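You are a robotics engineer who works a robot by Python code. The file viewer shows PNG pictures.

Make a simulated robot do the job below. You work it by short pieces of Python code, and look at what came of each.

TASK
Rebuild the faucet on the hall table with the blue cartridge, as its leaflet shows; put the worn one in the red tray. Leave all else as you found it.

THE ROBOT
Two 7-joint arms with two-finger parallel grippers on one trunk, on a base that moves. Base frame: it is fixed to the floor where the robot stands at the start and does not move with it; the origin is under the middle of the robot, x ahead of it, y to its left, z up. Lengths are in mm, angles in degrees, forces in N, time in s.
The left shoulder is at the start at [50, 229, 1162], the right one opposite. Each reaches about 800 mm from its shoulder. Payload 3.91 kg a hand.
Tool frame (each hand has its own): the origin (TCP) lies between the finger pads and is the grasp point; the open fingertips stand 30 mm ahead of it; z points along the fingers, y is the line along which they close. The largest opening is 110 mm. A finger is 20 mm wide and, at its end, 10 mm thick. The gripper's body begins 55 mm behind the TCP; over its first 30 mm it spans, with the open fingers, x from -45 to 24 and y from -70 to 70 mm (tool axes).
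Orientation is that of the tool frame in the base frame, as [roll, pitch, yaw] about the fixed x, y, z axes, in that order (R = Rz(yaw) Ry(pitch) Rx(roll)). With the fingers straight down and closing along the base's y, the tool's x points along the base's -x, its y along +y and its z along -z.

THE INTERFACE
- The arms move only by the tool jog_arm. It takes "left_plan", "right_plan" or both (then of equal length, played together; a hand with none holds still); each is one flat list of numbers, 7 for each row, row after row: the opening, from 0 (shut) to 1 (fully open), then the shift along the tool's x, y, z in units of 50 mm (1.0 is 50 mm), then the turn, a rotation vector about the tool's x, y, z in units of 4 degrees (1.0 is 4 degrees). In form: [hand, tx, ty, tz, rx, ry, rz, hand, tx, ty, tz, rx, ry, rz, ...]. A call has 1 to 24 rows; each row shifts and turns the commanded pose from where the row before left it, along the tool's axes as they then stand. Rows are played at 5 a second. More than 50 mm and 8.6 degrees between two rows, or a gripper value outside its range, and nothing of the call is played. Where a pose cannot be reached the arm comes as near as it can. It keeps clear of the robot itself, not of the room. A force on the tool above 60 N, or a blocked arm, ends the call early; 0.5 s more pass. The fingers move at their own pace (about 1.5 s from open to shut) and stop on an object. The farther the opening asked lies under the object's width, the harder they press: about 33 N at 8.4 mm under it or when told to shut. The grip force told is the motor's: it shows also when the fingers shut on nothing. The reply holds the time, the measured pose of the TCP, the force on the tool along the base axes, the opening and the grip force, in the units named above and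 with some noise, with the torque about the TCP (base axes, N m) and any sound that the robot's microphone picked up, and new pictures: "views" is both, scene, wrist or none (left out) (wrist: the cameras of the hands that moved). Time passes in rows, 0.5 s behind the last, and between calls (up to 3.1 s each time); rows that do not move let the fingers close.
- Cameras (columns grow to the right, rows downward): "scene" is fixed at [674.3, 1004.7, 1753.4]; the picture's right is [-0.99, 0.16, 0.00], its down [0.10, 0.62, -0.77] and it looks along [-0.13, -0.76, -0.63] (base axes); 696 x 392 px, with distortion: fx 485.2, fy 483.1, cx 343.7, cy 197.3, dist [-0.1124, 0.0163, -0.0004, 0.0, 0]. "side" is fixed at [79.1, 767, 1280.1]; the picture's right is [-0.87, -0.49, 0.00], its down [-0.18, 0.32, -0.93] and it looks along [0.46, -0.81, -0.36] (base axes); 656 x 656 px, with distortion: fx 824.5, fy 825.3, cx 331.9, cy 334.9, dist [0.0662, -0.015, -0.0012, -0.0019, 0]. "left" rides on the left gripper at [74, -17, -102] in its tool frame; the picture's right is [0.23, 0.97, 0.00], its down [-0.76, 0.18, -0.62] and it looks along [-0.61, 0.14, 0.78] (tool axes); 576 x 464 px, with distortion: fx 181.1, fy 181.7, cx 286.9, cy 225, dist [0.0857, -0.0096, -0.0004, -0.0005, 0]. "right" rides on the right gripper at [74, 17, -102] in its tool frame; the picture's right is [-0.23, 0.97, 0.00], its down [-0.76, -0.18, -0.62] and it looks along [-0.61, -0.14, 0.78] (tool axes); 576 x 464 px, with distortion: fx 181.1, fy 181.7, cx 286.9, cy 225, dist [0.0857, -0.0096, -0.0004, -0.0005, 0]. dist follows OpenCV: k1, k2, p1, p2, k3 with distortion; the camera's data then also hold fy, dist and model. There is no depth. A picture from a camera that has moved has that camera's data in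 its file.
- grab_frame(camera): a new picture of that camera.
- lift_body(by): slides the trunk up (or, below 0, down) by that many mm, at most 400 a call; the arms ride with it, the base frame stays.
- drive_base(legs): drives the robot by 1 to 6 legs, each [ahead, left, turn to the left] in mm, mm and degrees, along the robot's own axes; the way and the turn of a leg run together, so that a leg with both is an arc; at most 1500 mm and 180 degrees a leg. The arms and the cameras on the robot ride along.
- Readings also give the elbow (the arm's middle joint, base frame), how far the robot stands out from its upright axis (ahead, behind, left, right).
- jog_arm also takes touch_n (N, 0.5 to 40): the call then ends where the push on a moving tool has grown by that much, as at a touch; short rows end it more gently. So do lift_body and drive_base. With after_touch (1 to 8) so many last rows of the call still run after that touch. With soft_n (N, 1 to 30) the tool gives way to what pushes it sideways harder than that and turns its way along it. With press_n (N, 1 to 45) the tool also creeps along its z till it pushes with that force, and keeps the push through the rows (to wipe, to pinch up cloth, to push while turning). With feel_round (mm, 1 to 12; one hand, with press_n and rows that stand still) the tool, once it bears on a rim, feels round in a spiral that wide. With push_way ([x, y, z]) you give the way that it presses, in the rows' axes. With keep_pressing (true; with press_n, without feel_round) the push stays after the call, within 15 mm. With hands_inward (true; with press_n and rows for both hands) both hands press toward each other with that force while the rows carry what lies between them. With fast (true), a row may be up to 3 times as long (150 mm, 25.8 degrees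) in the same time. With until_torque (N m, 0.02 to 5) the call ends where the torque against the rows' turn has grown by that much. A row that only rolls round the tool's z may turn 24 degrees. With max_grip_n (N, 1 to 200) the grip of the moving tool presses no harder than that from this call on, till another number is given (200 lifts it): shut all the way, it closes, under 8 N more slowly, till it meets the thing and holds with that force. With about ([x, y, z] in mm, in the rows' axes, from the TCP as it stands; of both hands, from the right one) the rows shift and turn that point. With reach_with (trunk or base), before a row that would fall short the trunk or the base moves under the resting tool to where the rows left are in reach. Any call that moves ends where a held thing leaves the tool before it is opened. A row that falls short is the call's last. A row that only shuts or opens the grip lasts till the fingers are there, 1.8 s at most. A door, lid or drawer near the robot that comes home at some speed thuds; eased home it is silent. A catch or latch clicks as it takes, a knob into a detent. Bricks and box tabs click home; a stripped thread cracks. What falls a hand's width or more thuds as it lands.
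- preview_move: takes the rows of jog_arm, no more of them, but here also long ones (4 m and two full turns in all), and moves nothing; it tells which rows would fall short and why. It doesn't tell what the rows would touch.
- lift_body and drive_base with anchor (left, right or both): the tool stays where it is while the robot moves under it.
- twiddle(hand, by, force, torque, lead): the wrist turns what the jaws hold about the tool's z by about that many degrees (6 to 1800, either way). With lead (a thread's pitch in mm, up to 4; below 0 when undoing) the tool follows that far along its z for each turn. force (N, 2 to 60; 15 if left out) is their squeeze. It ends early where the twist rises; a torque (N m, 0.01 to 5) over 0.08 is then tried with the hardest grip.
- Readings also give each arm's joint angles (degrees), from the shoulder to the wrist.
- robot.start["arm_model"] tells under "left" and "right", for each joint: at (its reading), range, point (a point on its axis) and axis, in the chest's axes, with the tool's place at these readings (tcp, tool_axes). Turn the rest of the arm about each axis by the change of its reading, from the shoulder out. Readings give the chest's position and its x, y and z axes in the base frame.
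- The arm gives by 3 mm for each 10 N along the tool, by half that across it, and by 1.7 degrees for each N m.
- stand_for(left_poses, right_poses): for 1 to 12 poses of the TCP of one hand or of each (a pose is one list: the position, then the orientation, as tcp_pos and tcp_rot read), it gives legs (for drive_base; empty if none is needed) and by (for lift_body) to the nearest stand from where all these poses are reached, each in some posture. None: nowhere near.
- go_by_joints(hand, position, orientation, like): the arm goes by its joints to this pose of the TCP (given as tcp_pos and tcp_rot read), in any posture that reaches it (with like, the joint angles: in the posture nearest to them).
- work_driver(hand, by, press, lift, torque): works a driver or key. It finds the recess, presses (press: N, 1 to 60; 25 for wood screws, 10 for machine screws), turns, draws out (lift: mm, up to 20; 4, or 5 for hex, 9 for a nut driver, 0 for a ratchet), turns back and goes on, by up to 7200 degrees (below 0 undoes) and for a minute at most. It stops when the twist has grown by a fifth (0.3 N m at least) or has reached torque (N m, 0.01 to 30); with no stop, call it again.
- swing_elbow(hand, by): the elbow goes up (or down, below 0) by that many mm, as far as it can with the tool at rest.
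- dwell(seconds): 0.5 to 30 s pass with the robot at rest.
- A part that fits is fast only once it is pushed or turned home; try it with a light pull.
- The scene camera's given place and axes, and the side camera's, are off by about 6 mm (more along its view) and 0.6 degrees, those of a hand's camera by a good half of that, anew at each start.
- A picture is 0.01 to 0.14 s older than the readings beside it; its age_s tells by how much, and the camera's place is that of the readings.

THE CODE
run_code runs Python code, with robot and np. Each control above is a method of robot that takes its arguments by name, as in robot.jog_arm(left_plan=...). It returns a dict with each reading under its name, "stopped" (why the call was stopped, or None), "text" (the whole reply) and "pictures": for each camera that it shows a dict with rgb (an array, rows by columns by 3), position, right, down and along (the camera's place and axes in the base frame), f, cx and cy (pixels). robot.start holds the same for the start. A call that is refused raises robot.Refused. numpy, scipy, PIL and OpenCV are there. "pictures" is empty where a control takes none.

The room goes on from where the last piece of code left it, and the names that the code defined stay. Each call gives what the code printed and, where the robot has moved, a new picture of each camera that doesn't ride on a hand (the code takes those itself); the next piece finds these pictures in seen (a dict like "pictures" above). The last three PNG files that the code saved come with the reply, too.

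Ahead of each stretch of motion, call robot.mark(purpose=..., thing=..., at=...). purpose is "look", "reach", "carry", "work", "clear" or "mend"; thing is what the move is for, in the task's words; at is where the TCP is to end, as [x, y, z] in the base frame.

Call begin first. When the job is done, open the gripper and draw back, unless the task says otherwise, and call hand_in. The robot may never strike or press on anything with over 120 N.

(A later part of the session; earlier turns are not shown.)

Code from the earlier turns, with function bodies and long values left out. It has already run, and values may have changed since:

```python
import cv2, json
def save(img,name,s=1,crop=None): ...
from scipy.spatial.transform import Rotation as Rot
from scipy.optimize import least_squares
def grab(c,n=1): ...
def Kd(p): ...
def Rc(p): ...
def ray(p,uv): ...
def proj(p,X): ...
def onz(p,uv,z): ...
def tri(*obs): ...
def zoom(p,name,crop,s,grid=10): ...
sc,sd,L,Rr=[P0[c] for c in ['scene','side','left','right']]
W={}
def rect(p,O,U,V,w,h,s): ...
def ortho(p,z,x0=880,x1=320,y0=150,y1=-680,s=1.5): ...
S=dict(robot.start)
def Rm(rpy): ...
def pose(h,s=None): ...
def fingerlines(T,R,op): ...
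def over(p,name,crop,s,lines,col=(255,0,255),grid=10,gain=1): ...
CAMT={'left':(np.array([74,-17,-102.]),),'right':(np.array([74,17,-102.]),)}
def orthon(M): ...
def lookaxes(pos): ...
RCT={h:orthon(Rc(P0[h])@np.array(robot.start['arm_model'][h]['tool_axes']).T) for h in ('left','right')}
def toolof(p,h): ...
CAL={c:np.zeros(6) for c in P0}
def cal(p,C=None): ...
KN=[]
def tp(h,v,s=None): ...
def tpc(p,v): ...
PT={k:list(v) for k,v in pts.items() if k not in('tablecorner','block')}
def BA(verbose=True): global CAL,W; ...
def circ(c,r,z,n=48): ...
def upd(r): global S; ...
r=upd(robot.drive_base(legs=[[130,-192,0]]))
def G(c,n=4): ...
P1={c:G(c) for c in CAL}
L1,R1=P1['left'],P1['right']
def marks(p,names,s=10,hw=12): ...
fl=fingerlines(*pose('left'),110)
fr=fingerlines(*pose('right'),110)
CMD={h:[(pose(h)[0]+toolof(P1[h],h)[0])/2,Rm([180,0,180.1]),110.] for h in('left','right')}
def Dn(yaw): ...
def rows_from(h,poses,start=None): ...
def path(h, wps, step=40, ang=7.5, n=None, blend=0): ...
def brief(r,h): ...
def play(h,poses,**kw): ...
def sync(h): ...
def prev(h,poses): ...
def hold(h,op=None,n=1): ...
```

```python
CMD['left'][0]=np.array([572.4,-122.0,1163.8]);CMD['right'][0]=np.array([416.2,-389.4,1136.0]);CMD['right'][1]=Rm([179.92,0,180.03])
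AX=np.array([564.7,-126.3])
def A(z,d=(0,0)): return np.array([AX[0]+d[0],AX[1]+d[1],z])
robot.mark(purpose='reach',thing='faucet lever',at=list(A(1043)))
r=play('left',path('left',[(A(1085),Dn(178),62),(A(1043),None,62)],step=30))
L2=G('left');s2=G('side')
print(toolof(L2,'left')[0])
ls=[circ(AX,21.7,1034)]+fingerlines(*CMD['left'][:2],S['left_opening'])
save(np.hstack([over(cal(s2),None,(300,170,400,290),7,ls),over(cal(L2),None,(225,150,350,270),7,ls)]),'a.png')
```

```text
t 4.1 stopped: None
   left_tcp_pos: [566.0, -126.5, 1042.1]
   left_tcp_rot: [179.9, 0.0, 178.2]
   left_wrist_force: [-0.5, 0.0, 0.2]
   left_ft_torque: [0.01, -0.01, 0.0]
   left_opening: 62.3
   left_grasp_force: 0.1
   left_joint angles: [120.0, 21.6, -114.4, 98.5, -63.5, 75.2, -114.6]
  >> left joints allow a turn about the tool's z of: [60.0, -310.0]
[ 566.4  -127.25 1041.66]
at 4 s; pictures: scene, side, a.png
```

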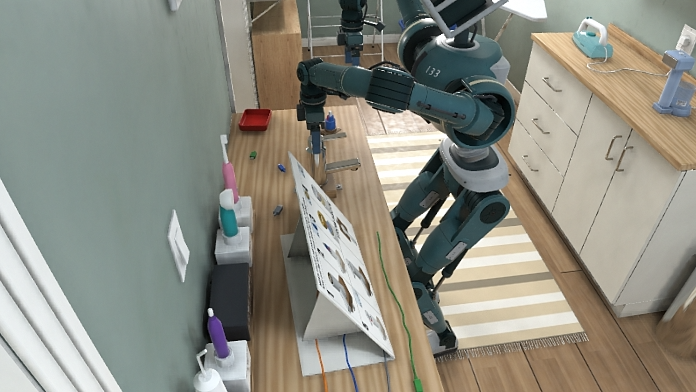

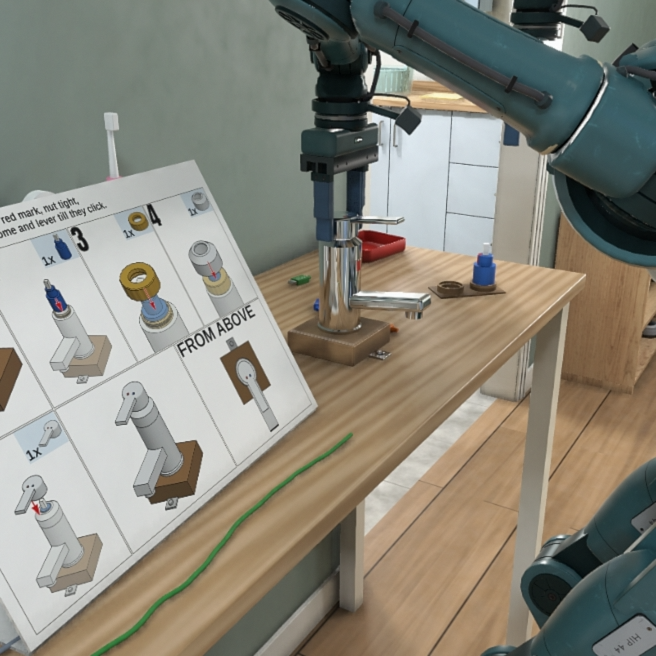

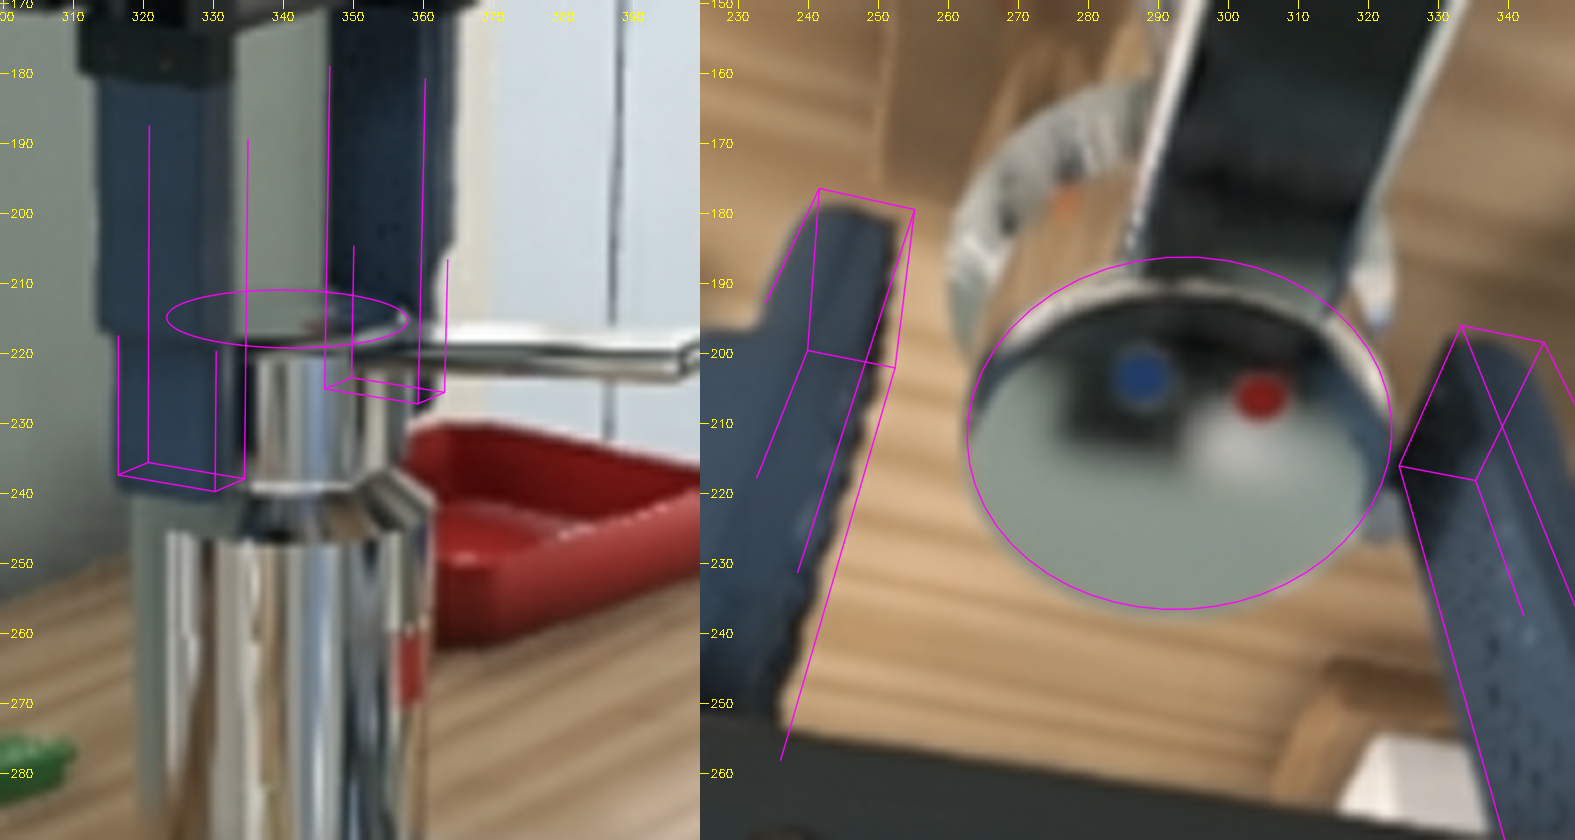

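```python
robot.mark(purpose='work',thing='faucet lever',at=list(A(1052)))
r=play('left',hold('left',0,3))
LEV_GRIP=[CMD['left'][0].copy(),CMD['left'][1].copy()];LEV_MEAS=pose('left')
L3=G('left');print(toolof(L3,'left')[0])
if 37<S['left_opening']<46 and np.linalg.norm(S['left_wrist_force'])<15:
    r=play('left',[(A(1043+d),Dn(178),0) for d in (1.5,3,4.5,6,8,10,12)])
L4=G('left');s2=G('side')
save(np.hstack([zoom(s2,None,(300,170,410,290),5),zoom(L3,None,(235,150,350,270),5),zoom(L4,None,(235,150,350,270),5)]),'a.png')
```

```text
t 5.2 stopped: None
   left_tcp_pos: [565.2, -125.4, 1043.7]
   left_tcp_rot: [179.8, 0.0, 178.2]
   left_wrist_force: [-0.2, 2.8, -0.5]
   left_mean force: [0.19, 1.83, 0.47]
   left_ft_torque: [0.03, -0.05, -0.04]
   left_opening: 44.0
   left_grasp_force: 32.6
   left_joint angles: [120.1, 21.5, -114.5, 98.5, -63.5, 75.3, -114.6]
  >> left joints allow a turn about the tool's z of: [60.0, -310.0]
[ 566.62 -126.11 1041.48]
t 7.2 stopped: None
   left_tcp_pos: [567.1, -126.1, 1055.1]
   left_tcp_rot: [179.9, 0.1, 178.2]
   left_wrist_force: [0.0, 2.2, -0.5]
   left_ft_torque: [0.08, 0.0, -0.01]
   left_opening: 44.0
   left_grasp_force: 33.0
   left_joint angles: [120.9, 21.7, -113.5, 97.9, -62.7, 76.6, -115.0]
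  >> left joints allow a turn about the tool's z of: [60.0, -310.0]
  >> heard: pop
at 7 s; pictures: scene, side, a.png
```

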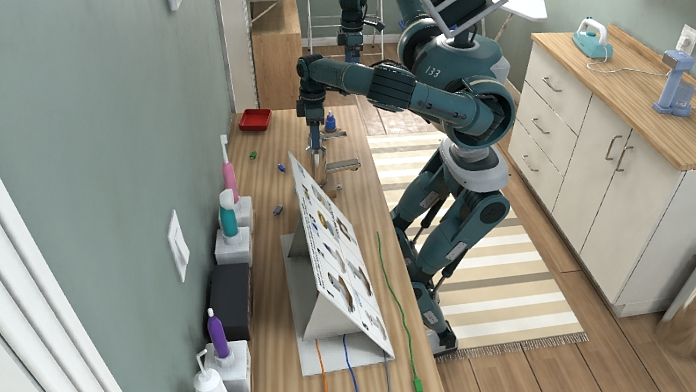

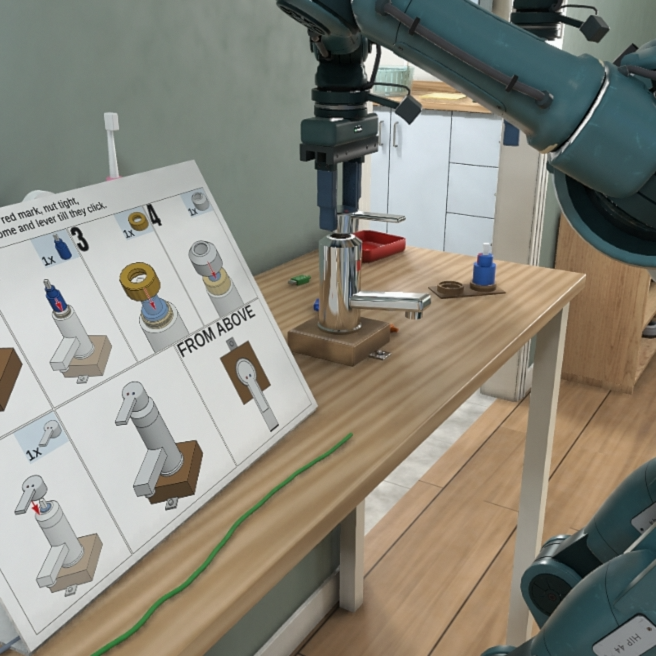

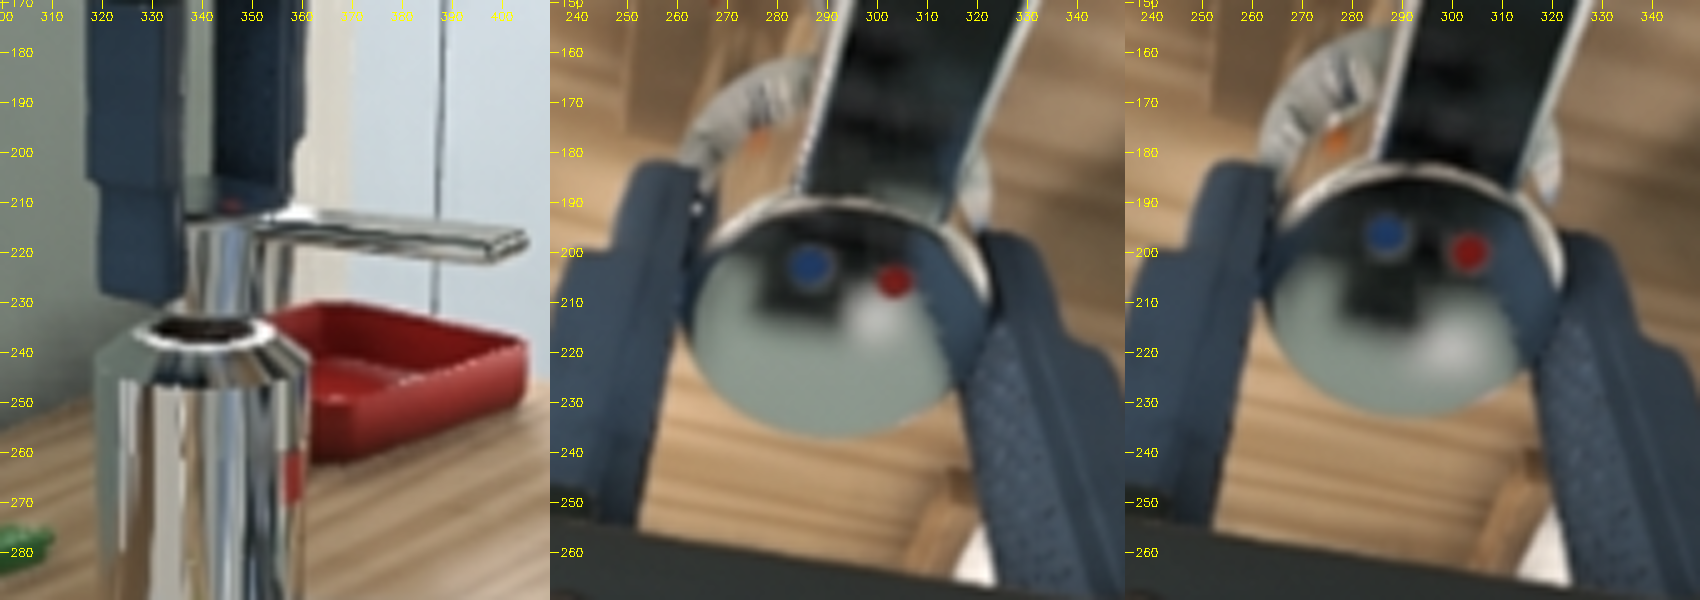

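```python
PARK=np.array([500,150,1225.])
robot.mark(purpose='carry',thing='faucet lever',at=list(PARK))
pre=[(A(1059),Dn(178),0),(A(1066),Dn(178),0),(A(1078),Dn(178),0)]
sv=list(CMD['left']);CMD['left']=list(pre[-1]);pp=path('left',[(A(1140),None,0),(PARK,None,0)],step=42,blend=1.3);CMD['left']=sv
r=play('left',pre+pp)
L5=G('left',8);s2=G('side');R2=G('right')
save(L5,'a.png',2)
U=W['leafTR']-W['leafTL'];V=W['leafBL']-W['leafTL'];w=np.linalg.norm(U);h=np.linalg.norm(V)
save(rect(cal(L5),W['leafTL']-V/h*10,U/w,V/h,w*.75,h*.55,4),'b.png')
save(np.hstack([zoom(s2,None,(300,200,380,290),8),zoom(R2,None,(450,160,540,250),8)]),'c.png')
prev('right',[([564.5,-126,1136],Dn(178),70),([564.5,-126,1010],Dn(178),70),([564.5,-126,1136],Dn(178),70),([738,-540,930],Dn(178),70),([478,-448,930],Dn(45),70),([564.5,-126,1136],Dn(178),70)])
```

```text
t 10.2 stopped: None
   left_tcp_pos: [498.6, 148.9, 1224.0]
   left_tcp_rot: [-179.9, 0.1, 178.2]
   left_wrist_force: [0.6, -0.7, -0.3]
   left_ft_torque: [0.01, 0.02, 0.03]
   left_opening: 44.0
   left_grasp_force: 33.2
   left_joint angles: [144.8, 62.5, -111.5, 99.8, -60.6, 112.9, -143.3]
  >> left joints allow a turn about the tool's z of: [30.0, -320.0]
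right hand would fall short: row 1, 2, 3, 4, 5, 6 (row 1: joint 2 at its end (1 is at the shoulder); short by 175.0 mm and 1.0 degrees; another posture of the arm reaches the last pose; with reach_with the robot looks for a place from which the rows are in reach)
at 10 s; pictures: scene, side, a.png, b.png, c.png
```

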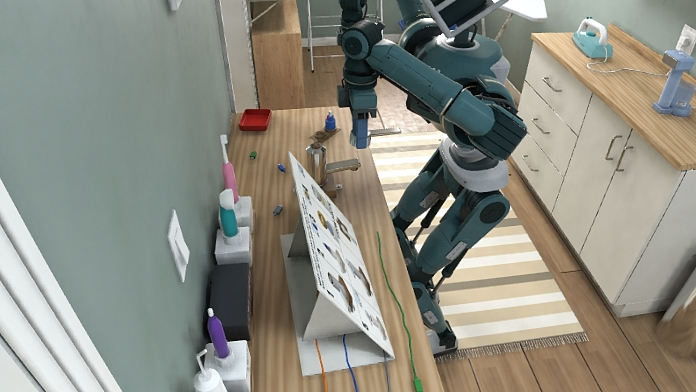

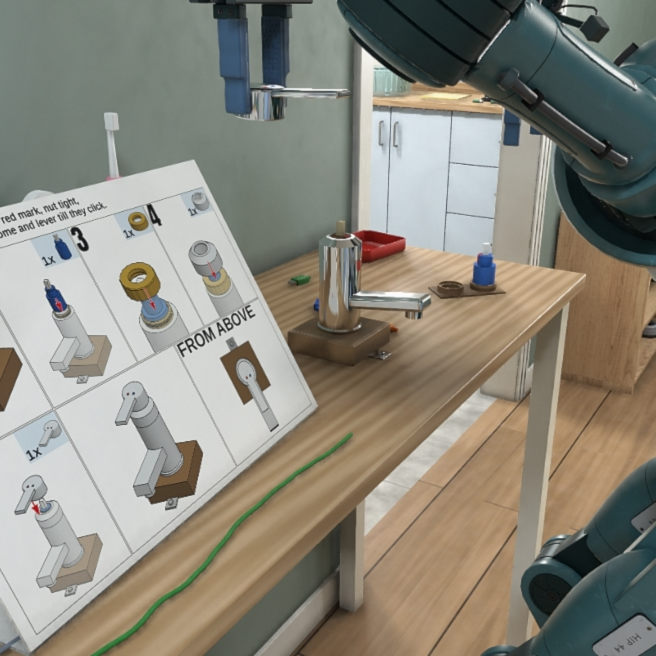

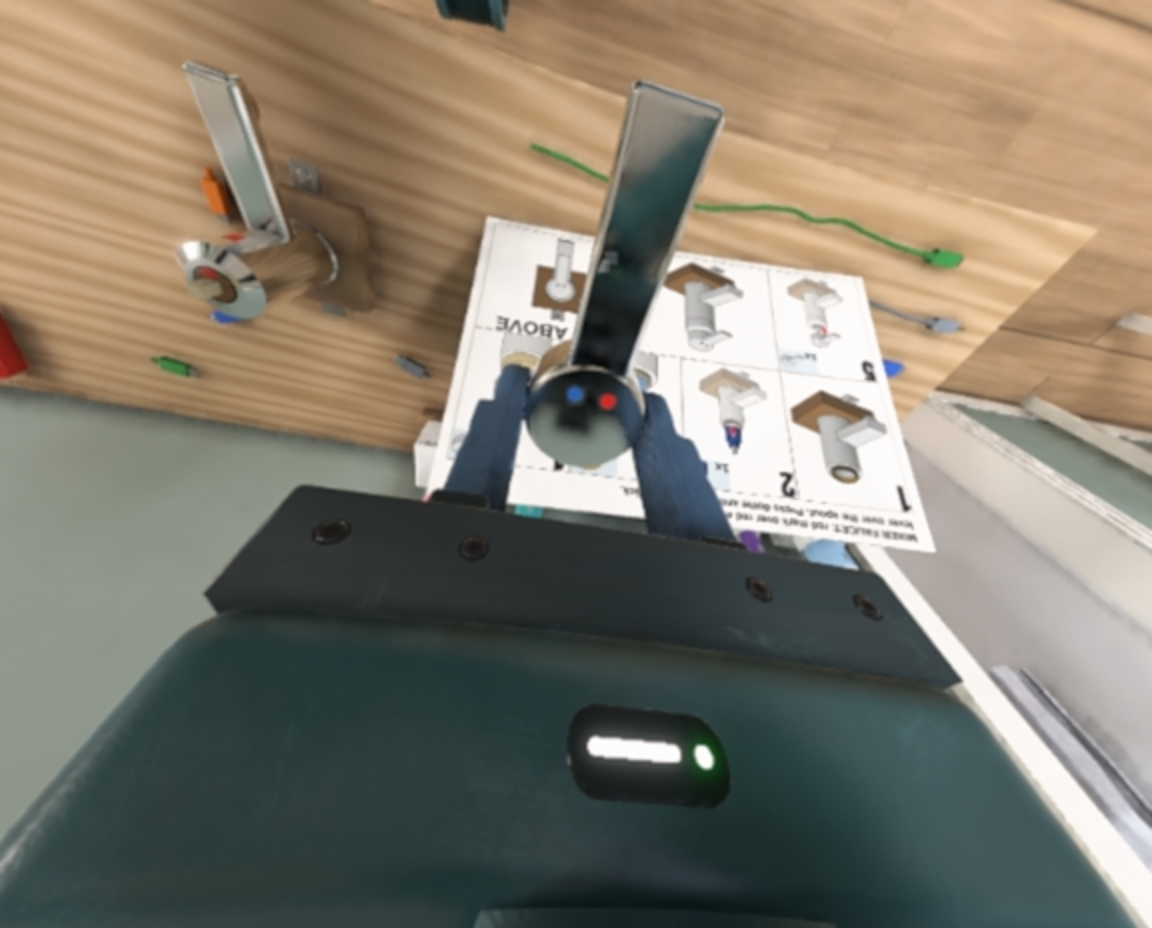

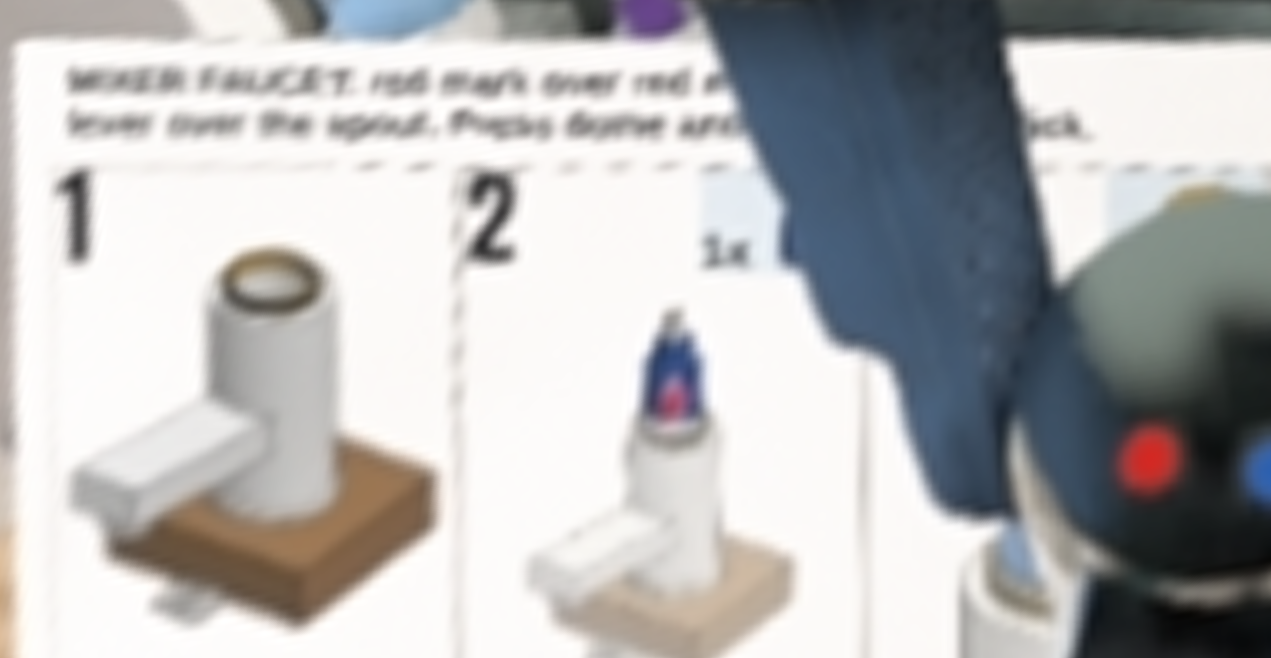

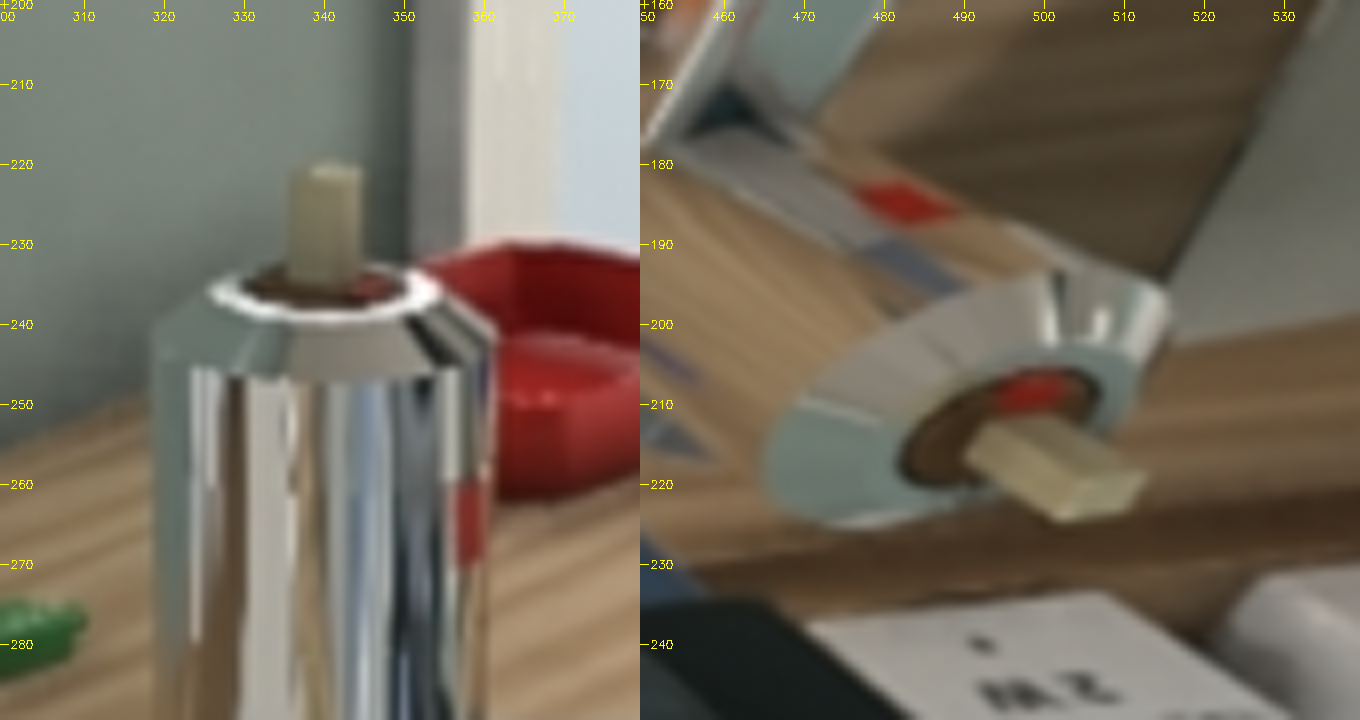

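```python
AM=robot.start['arm_model'];CH=np.array([126.6,-189.1,1161.3])
def fk(h,q,pts=False):
    m=AM[h];R=np.eye(3);t=np.zeros(3);out=[]
    for i in range(7):
        p=np.array(m['point'][i]);a=np.array(m['axis'][i]);a=a/np.linalg.norm(a)
        out.append(R@p+t+CH)
        Ri=Rot.from_rotvec(a*np.radians(q[i]-m['at'][i])).as_matrix()
        t=R@(p-Ri@p)+t;R=R@Ri
    T=R@np.array(m['tcp'])+t+CH;RR=R@np.array(m['tool_axes']).T
    return (T,RR,out) if pts else (T,RR)
print(fk('left',S['left_joint angles'])[0],S['left_tcp_pos'],S['chest position'])
print(fk('left',[120.1, 21.5, -114.5, 98.5, -63.5, 75.3, -114.6])[0])
def ik(h,T,R,q0,ez=None):
    rg=np.array(AM[h]['range'])
    def f(q):
        t,r,o=fk(h,q,True)
        e=list(t-T)+list(300*Rot.from_matrix(r.T@R).as_rotvec())
        if ez is not None: e.append(.05*(o[3][2]-ez))
        return np.r_[e,.002*(q-np.array(q0))]
    o=least_squares(f,np.clip(q0,rg[:,0]+1,rg[:,1]-1),bounds=(rg[:,0],rg[:,1]))
    return o.x,np.linalg.norm(o.fun[:6]),fk(h,o.x,True)[2][3]
for nm,T,y in [('above',A(1110),178),('dome',A(1012),178),('table',[520,-290,890],178),('tray',[738,-540,930],178),('cart',[478,-449,925],45),('cart up',[490,-400,1080],80)]:
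    for ez in (1300,1200,1100):
        print(nm,ez,*ik('right',np.array(T,float),Dn(y),[110,25,-100,90,-60,70,-110],ez))
```

```text
[ 498.39  149.44 1224.21] [498.6, 148.9, 1224.0] [126.3, -190.4, 1162.2]
[ 565.12 -125.13 1043.3 ]
above 1300 [ 117.18    1.38 -100.15   76.11  -61.41   88.17 -106.2 ] 5.1621702941030084e-05 [ 454.23 -405.92 1300.  ]
above 1200 [  95.99   -0.19  -71.48   76.11  -88.44  109.36 -100.46] 0.00011105137083048492 [ 484.11 -398.16 1200.05]
above 1100 [  90.86   -2.24  -64.37   76.16  -95.62  115.   -100.67] 0.23866489413422723 [ 485.44 -388.04 1174.69]
dome 1300 [ 118.39   -2.39 -118.3    81.8   -55.18   68.77 -107.86] 5.828206873153467e-05 [ 452.82 -387.6  1299.98]
dome 1200 [ 97.24   3.32 -91.58  81.8  -82.67  89.89 -99.63] 4.948544334705451e-05 [ 484.76 -416.12 1200.02]
dome 1100 [  77.1    -0.66  -66.3    81.8  -107.27  111.   -101.48] 0.00012776140409667057 [ 480.31 -396.26 1100.06]
table 1300 [ 120.1    14.06 -142.46  111.74  -70.13   41.56 -103.54] 8.723899990505617e-05 [ 447.16 -481.57 1299.97]
table 1200 [  99.86   29.88 -117.01  111.74  -89.97   66.42  -98.19] 7.11274615091988e-05 [ 451.66 -557.06 1200.  ]
table 1100 [  76.68   34.65  -90.02  111.74 -103.     87.04 -100.58] 6.453244141439477e-05 [ 435.77 -577.91 1100.03]
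tray 1300 [ 103.44   28.41 -139.04   47.01  -50.24   69.78 -172.  ] 0.6217797278189167 [ 451.31 -554.01 1211.52]
tray 1200 [ 100.75   30.48 -130.41   46.64  -58.06   72.53 -170.25] 0.00031382084923458855 [ 449.   -562.21 1199.95]
tray 1100 [  74.87   32.85  -61.66   46.65 -112.96   95.29 -168.46] 0.0003531075132265297 [ 439.64 -571.5  1100.12]
cart 1300 [ 129.35   54.28 -147.    127.32  -85.23   58.87   15.53] 0.07912660825280313 [ 333.96 -663.36 1268.76]
cart 1200 [ 109.04   64.52 -121.7   127.33  -92.24   73.69   15.88] 0.00022070159949815247 [ 320.56 -690.57 1200.  ]
cart 1100 [  61.34   66.21  -67.44  127.34 -101.28   93.61   13.52] 0.00019914882990534126 [ 304.83 -694.27 1100.06]
cart up 1300 [ 135.38   51.86 -120.92  121.68  -63.86   82.58  -19.4 ] 0.00013236391333758954 [ 327.75 -651.29 1300.  ]
cart up 1200 [100.68  55.8  -80.2  121.69 -74.8  102.48 -11.93] 0.00014612849724558822 [ 363.13 -663.4  1200.04]
cart up 1100 [ 81.11  51.21 -56.99 121.7  -80.64 115.    -9.06] 0.12953272746064445 [ 383.   -649.21 1140.11]
at 10 s; pictures: none, as the robot has not moved
```

```python
q1,e,el=ik('right',A(1125),Dn(178),[110,2,-90,76,-70,95,-104],1260);print(q1,el)
q0=np.array(S['right_joint angles']);zs=[]
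for u in np.linspace(0,1,9):
    T,R=fk('right',q0+u*(q1-q0));print(T,R[:,2]);zs.append(T[2])
if min(zs)>1065:
    robot.mark(purpose='reach',thing='faucet dome',at=list(A(1125)))
    r=upd(robot.go_by_joints(hand='right',position=list(A(1125)),orientation=[180,0,178],like=[float(v) for v in q1]));print(r['text'])
    CMD['right']=[A(1125),Dn(178),110.]
    R3=G('right');s3=G('side');print(toolof(R3,'right')[0])
    save(R3,'a.png',2)
    ls=[circ(AX,27,1001),circ(AX,18,1008.5),circ(AX,27,980)]
    save(np.hstack([over(cal(s3),None,(285,130,385,290),5,ls+fingerlines(*CMD['right'])),ortho(cal(R3),1008.5,605,525,-85,-165,10)]),'b.png')
```

```text
[ 108.23    1.55  -85.38   74.66  -73.56   99.48 -102.78] [ 470.86 -406.59 1260.01]
[ 416.48 -389.42 1136.31] [ 0.  0. -1.]
[ 451.68 -460.19 1170.25] [ 0.15  0.23 -0.96]
[ 475.42 -513.14 1167.59] [ 0.23  0.45 -0.86]
[ 508.18 -521.   1140.7 ] [ 0.22  0.64 -0.73]
[ 550.12 -473.96 1116.08] [ 0.11  0.76 -0.64]
[ 582.84 -383.81 1109.85] [-0.07  0.77 -0.63]
[ 590.3  -277.97 1116.71] [-0.21  0.64 -0.74]
[ 577.1  -186.11 1122.24] [-0.21  0.36 -0.91]
[ 564.7 -126.3 1125. ] [-0.  0. -1.]
Traceback (most recent call last):
  File "code14", line 8, in <module>
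    r=upd(robot.go_by_joints(hand='right',position=list(A(1125)),orientation=[180,0,178],like=[float(v) for v in q1]));print(r['text'])
          ~~~~~~~~~~~~~~~~~~^^^^^^^^^^^^^^^^^^^^^^^^^^^^^^^^^^^^^^^^^^^^^^^^^^^^^^^^^^^^^^^^^^^^^^^^^^^^^^^^^^^^^^^^^
Refused: it found no way there; nothing moved
at 10 s; pictures: scene, side
```

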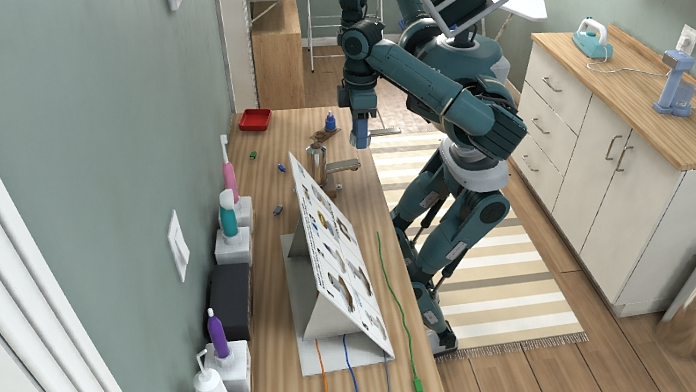

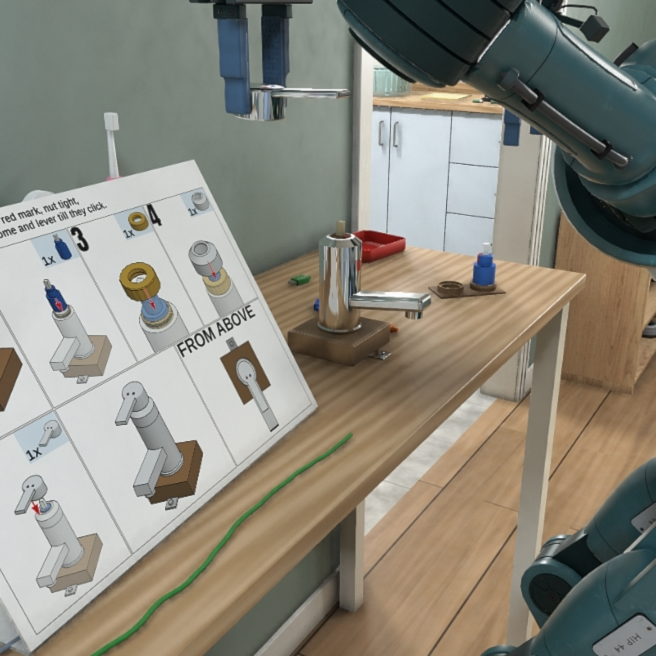

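```python
done=False
for T in [A(1125),A(1150),np.array([545,-170,1135.]),np.array([520,-220,1135.]),np.array([500,-270,1135.]),np.array([480,-330,1135.]),np.array([470,-390,1135.])]:
    for ez in (1290,1250,1320):
        q1,e,el=ik('right',T,Dn(178),[110,2,-90,76,-70,95,-104],ez)
        try:
            robot.mark(purpose='reach',thing='faucet dome',at=[float(v) for v in T])
            r=upd(robot.go_by_joints(hand='right',position=[float(v) for v in T],orientation=[180,0,178],like=[float(v) for v in q1]));done=True;break
        except robot.Refused as ex: print(T,ez,ex)
    if done: break
if done:
    print(T,q1);print(r['text'])
    CMD['right']=[T.copy(),Dn(178),110.]
    R3=G('right');s3=G('side');print(toolof(R3,'right')[0])
    save(R3,'a.png',2)
```

```text
[ 564.7 -126.3 1125. ] 1290 it found no way there; nothing moved
[ 564.7 -126.3 1125. ] 1250 it found no way there; nothing moved
[ 564.7 -126.3 1125. ] 1320 it found no way there; nothing moved
[ 564.7 -126.3 1150. ] 1290 it found no way there; nothing moved
[ 564.7 -126.3 1150. ] 1250 it found no way there; nothing moved
[ 564.7 -126.3 1150. ] 1320 it found no way there; nothing moved
[ 545. -170. 1135.] 1290 it found no way there; nothing moved
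[ 545. -170. 1135.] 1250 it found no way there; nothing moved
[ 545. -170. 1135.] 1320 it found no way there; nothing moved
[ 520. -220. 1135.] 1290 it found no way there; nothing moved
[ 520. -220. 1135.] 1250 it found no way there; nothing moved
[ 520. -220. 1135.] 1320 it found no way there; nothing moved
[ 500. -270. 1135.] 1290 it found no way there; nothing moved
[ 500. -270. 1135.] 1250 it found no way there; nothing moved
[ 500. -270. 1135.] 1320 it found no way there; nothing moved
[ 480. -330. 1135.] [ 122.41   42.33  -94.73  116.33  -60.94   94.84 -103.76]
time: 15.1
left_tcp_pos: [498.6, 148.7, 1223.8]
left_tcp_rot: [-179.9, 0.1, 178.2]
left_wrist_force: [-0.2, 1.1, -0.9]
left_ft_torque: [0.0, 0.0, 0.0]
left_opening: 44.0
left_grasp_force: 32.8
left_joint angles: [145.2, 62.3, -112.1, 99.8, -60.5, 112.7, -143.4]
left_elbow: [274.2, 305.8, 1287.4]
right_tcp_pos: [479.9, -330.1, 1134.3]
right_tcp_rot: [180.0, -0.1, 178.0]
right_wrist_force: [-0.1, 0.7, -0.1]
right_ft_torque: [-0.02, 0.01, 0.02]
right_opening: 109.9
right_grasp_force: 0.0
right_joint angles: [119.5, 42.4, -91.3, 116.6, -62.1, 96.7, -102.3]
right_elbow: [389.6, -611.2, 1281.3]
trunk travel left (down, up): [-382.0, 121.0]
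robot x, y, heading: [129.4, -189.2, -0.0]
stands out: [420.0, 295.0, 563.0, 482.0]
chest position: [126.2, -190.4, 1161.9]
chest axes: [[1.0, 0.0015, 0.0001], [-0.0015, 1.0, -0.0001], [-0.0001, 0.0001, 1.0]]
[ 479.09 -329.91 1134.69]
at 15 s; pictures: scene, side, a.png
```

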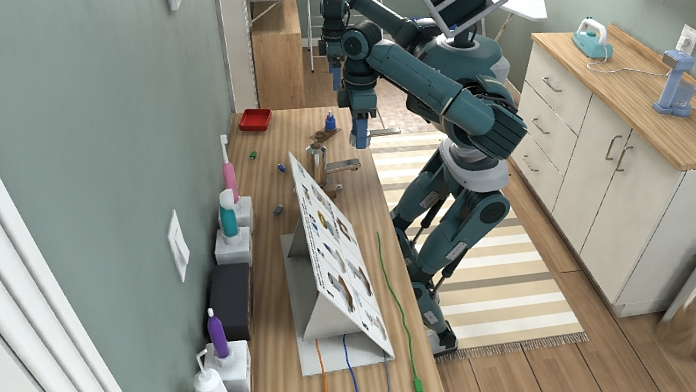

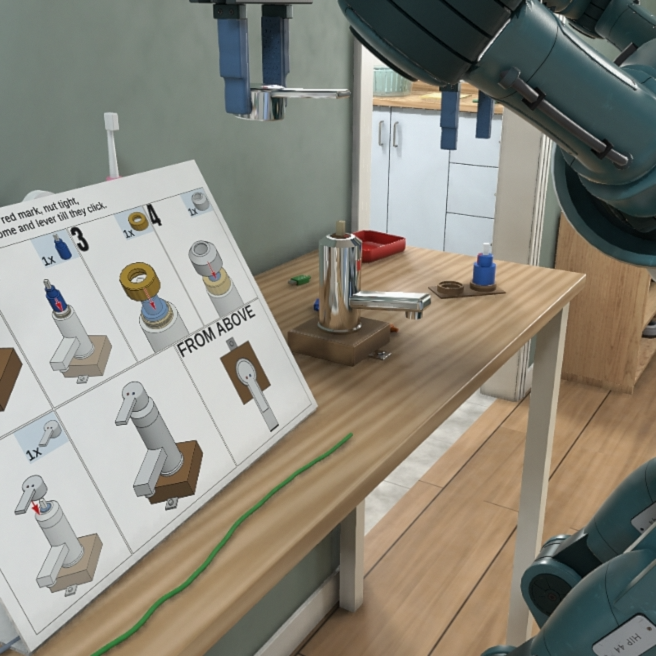

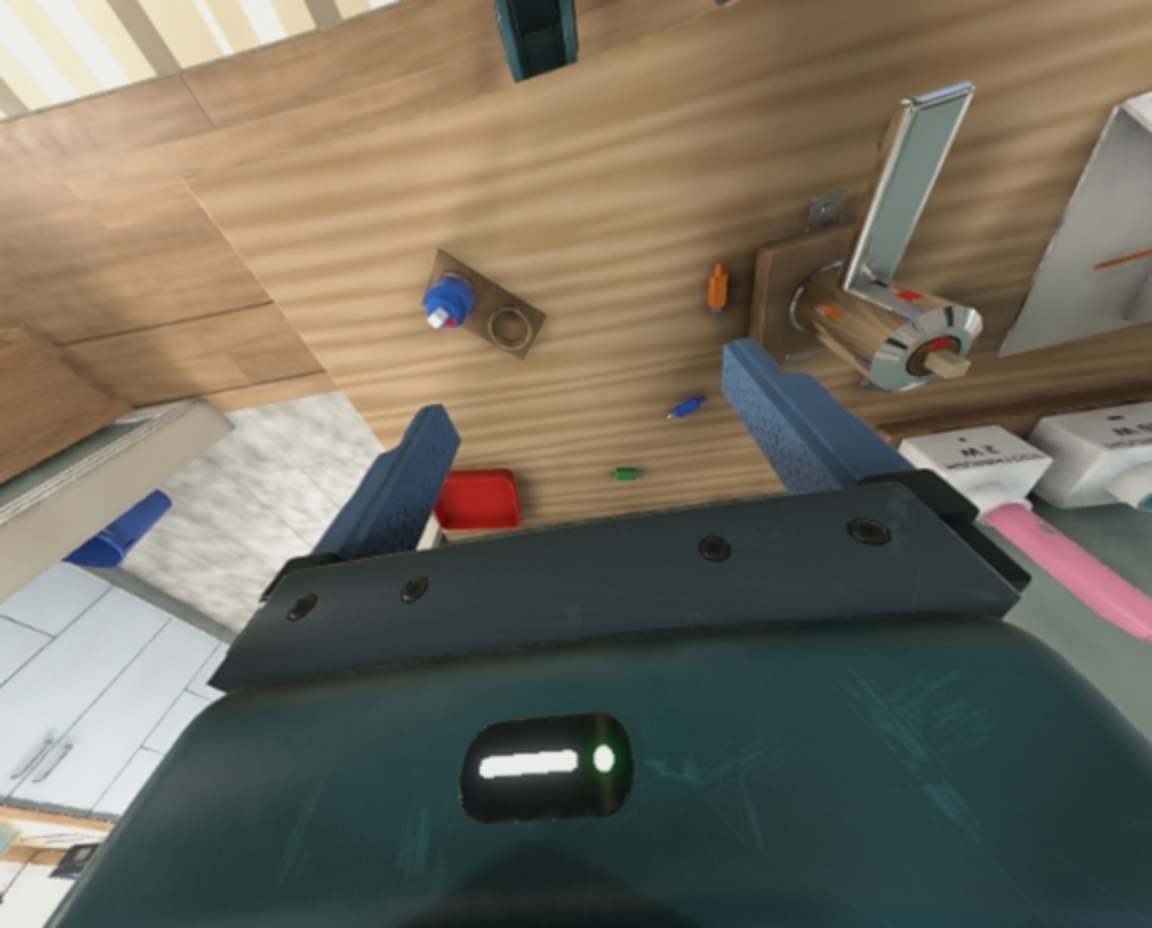

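```python
s3=G('side',8)
def box(c,w,d,z0,z1,yaw):
    u=np.array([np.cos(np.radians(yaw)),np.sin(np.radians(yaw))]);v=np.array([-u[1],u[0]])
    cs=[np.array(c[:2])+a*w/2*u+b*d/2*v for a,b in[(1,1),(1,-1),(-1,-1),(-1,1),(1,1)]]
    return [np.c_[cs,np.full(5,z1)]]+[np.array([[*q,z0],[*q,z1]]) for q in cs[:4]]
ls=[circ(AX,27,1001),circ(AX,18,1008.5),circ(AX,27,981)]+box(AX,9,9,1008,1027,178)
save(np.hstack([over(cal(s3),None,(310,210,370,285),10,ls),zoom(s3,None,(310,210,370,285),10)]),'a.png')
save(np.hstack([over(cal(R3),None,(420,130,500,205),10,ls),over(cal(L5),None,(80,100,150,175),10,ls)]),'b.png')
prev('right',[([564.5,-126,1100],Dn(178),70),([564.5,-126,1010],Dn(178),70),([564.5,-126,1100],Dn(178),70),([600,-280,890],Dn(178),70),([738,-540,930],Dn(160),70),([478,-448,930],Dn(45),70),([564.5,-126,1136],Dn(178),70)])
```

```text
every row is in reach
at 15 s; pictures: scene, side, a.png, b.png
```

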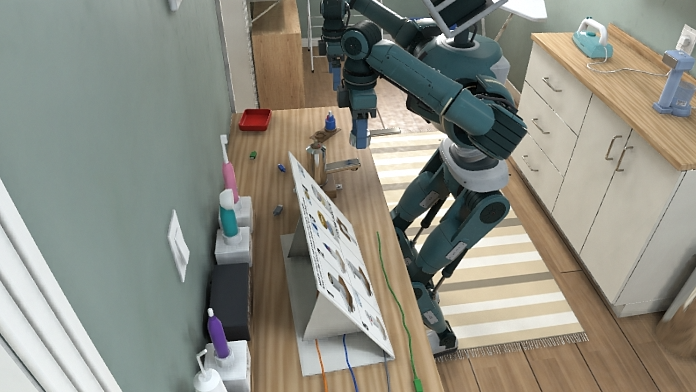

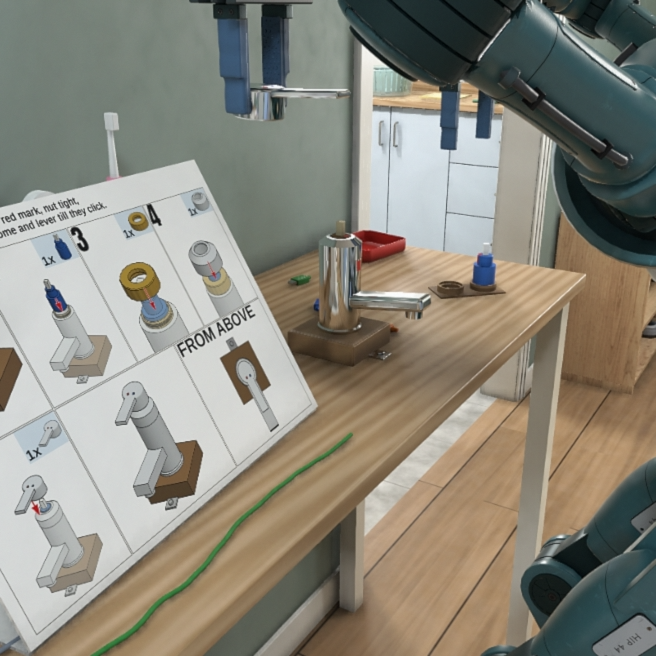

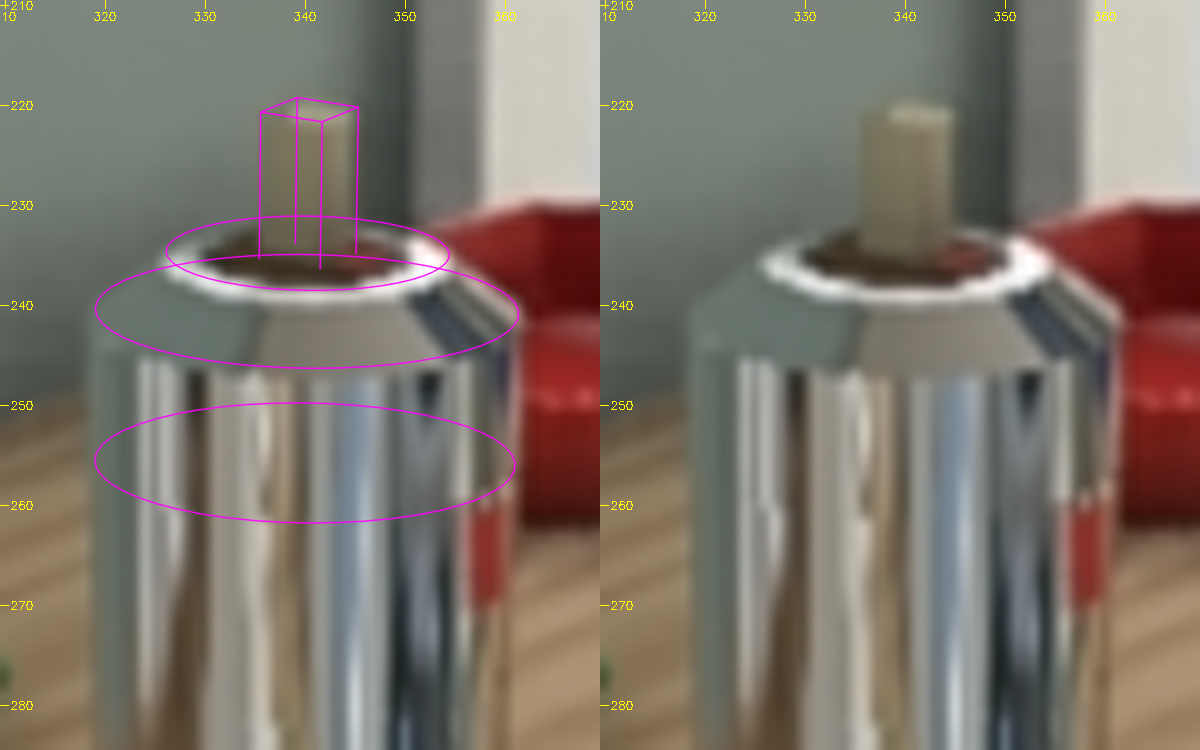

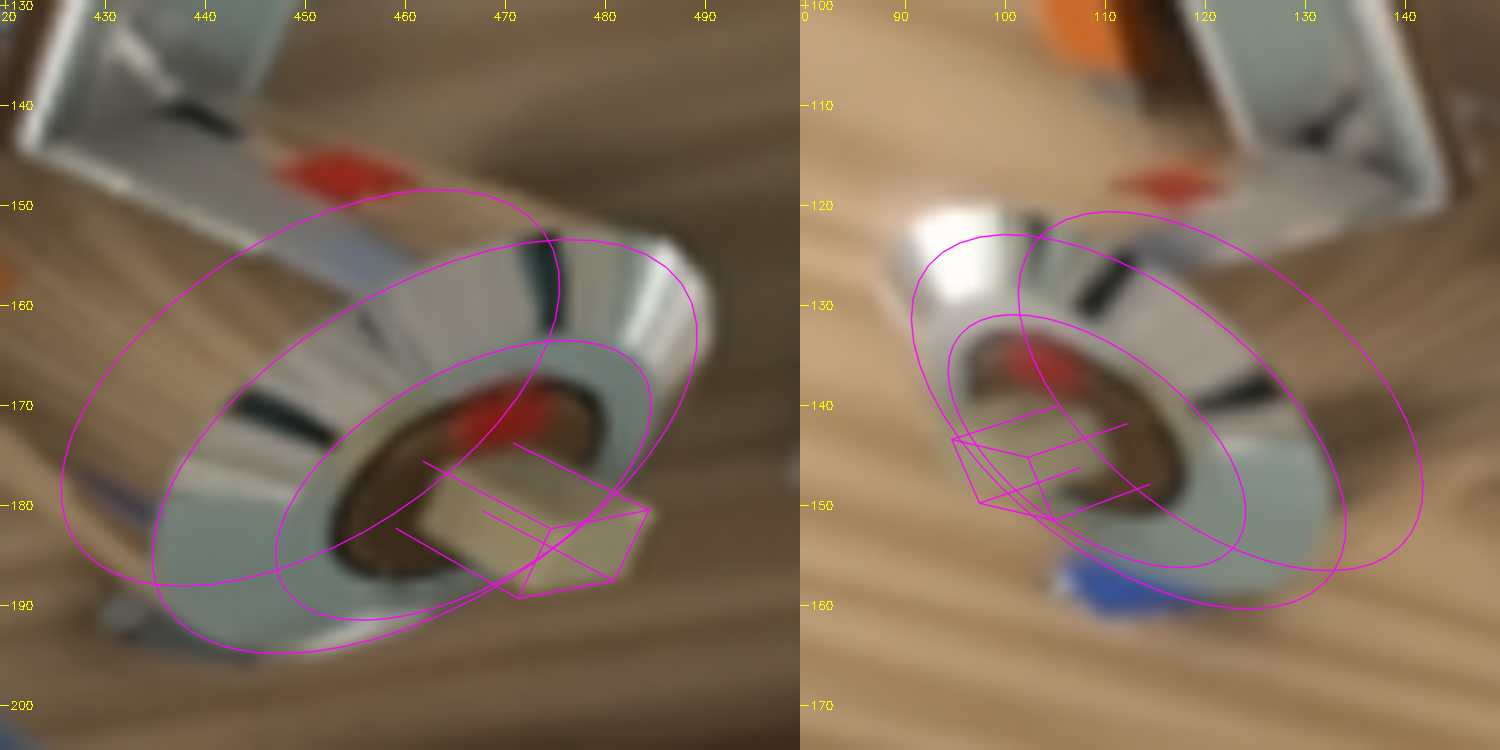

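```python
AX=np.array([564.8,-126.3])
robot.mark(purpose='reach',thing='faucet dome',at=list(A(1014)))
r=play('right',path('right',[(A(1090),Dn(178),74),(A(1014),None,74)],step=34,blend=1.0))
R4=G('right');s4=G('side');print(toolof(R4,'right')[0],fk('right',S['right_joint angles'])[0])
def atcmd(p,T=None,R=None):
    h=p['cam'];T=CMD[h][0] if T is None else T;R=CMD[h][1] if R is None else R
    q=dict(p);q['position']=T+R@CAMT[h][0];q['right'],q['down'],q['along']=RCT[h]@R.T;return q
R4c=atcmd(R4)
ls=[circ(AX,27.3,1001),circ(AX,18,1008)]+box(AX,9,9,1008,1026.5,178)+fingerlines(*CMD['right'][:2],S['right_opening'])
save(np.hstack([over(cal(s4),None,(300,190,385,290),7,ls),over(cal(R4c),None,(225,160,360,260),7,ls)]),'a.png')
```

```text
t 17.7 stopped: None
   right_tcp_pos: [564.5, -124.9, 1014.3]
   right_tcp_rot: [-179.9, -0.2, 177.9]
   right_wrist_force: [0.4, 0.5, -1.3]
   right_ft_torque: [-0.04, 0.03, 0.0]
   right_opening: 74.9
   right_grasp_force: 0.0
   right_joint angles: [103.9, 2.4, -99.5, 81.5, -74.8, 83.8, -100.8]
  >> right joints allow a turn about the tool's z of: [300.0, -70.0]
[ 563.49 -125.61 1013.82] [ 564.08 -125.57 1014.07]
at 18 s; pictures: scene, side, a.png
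```

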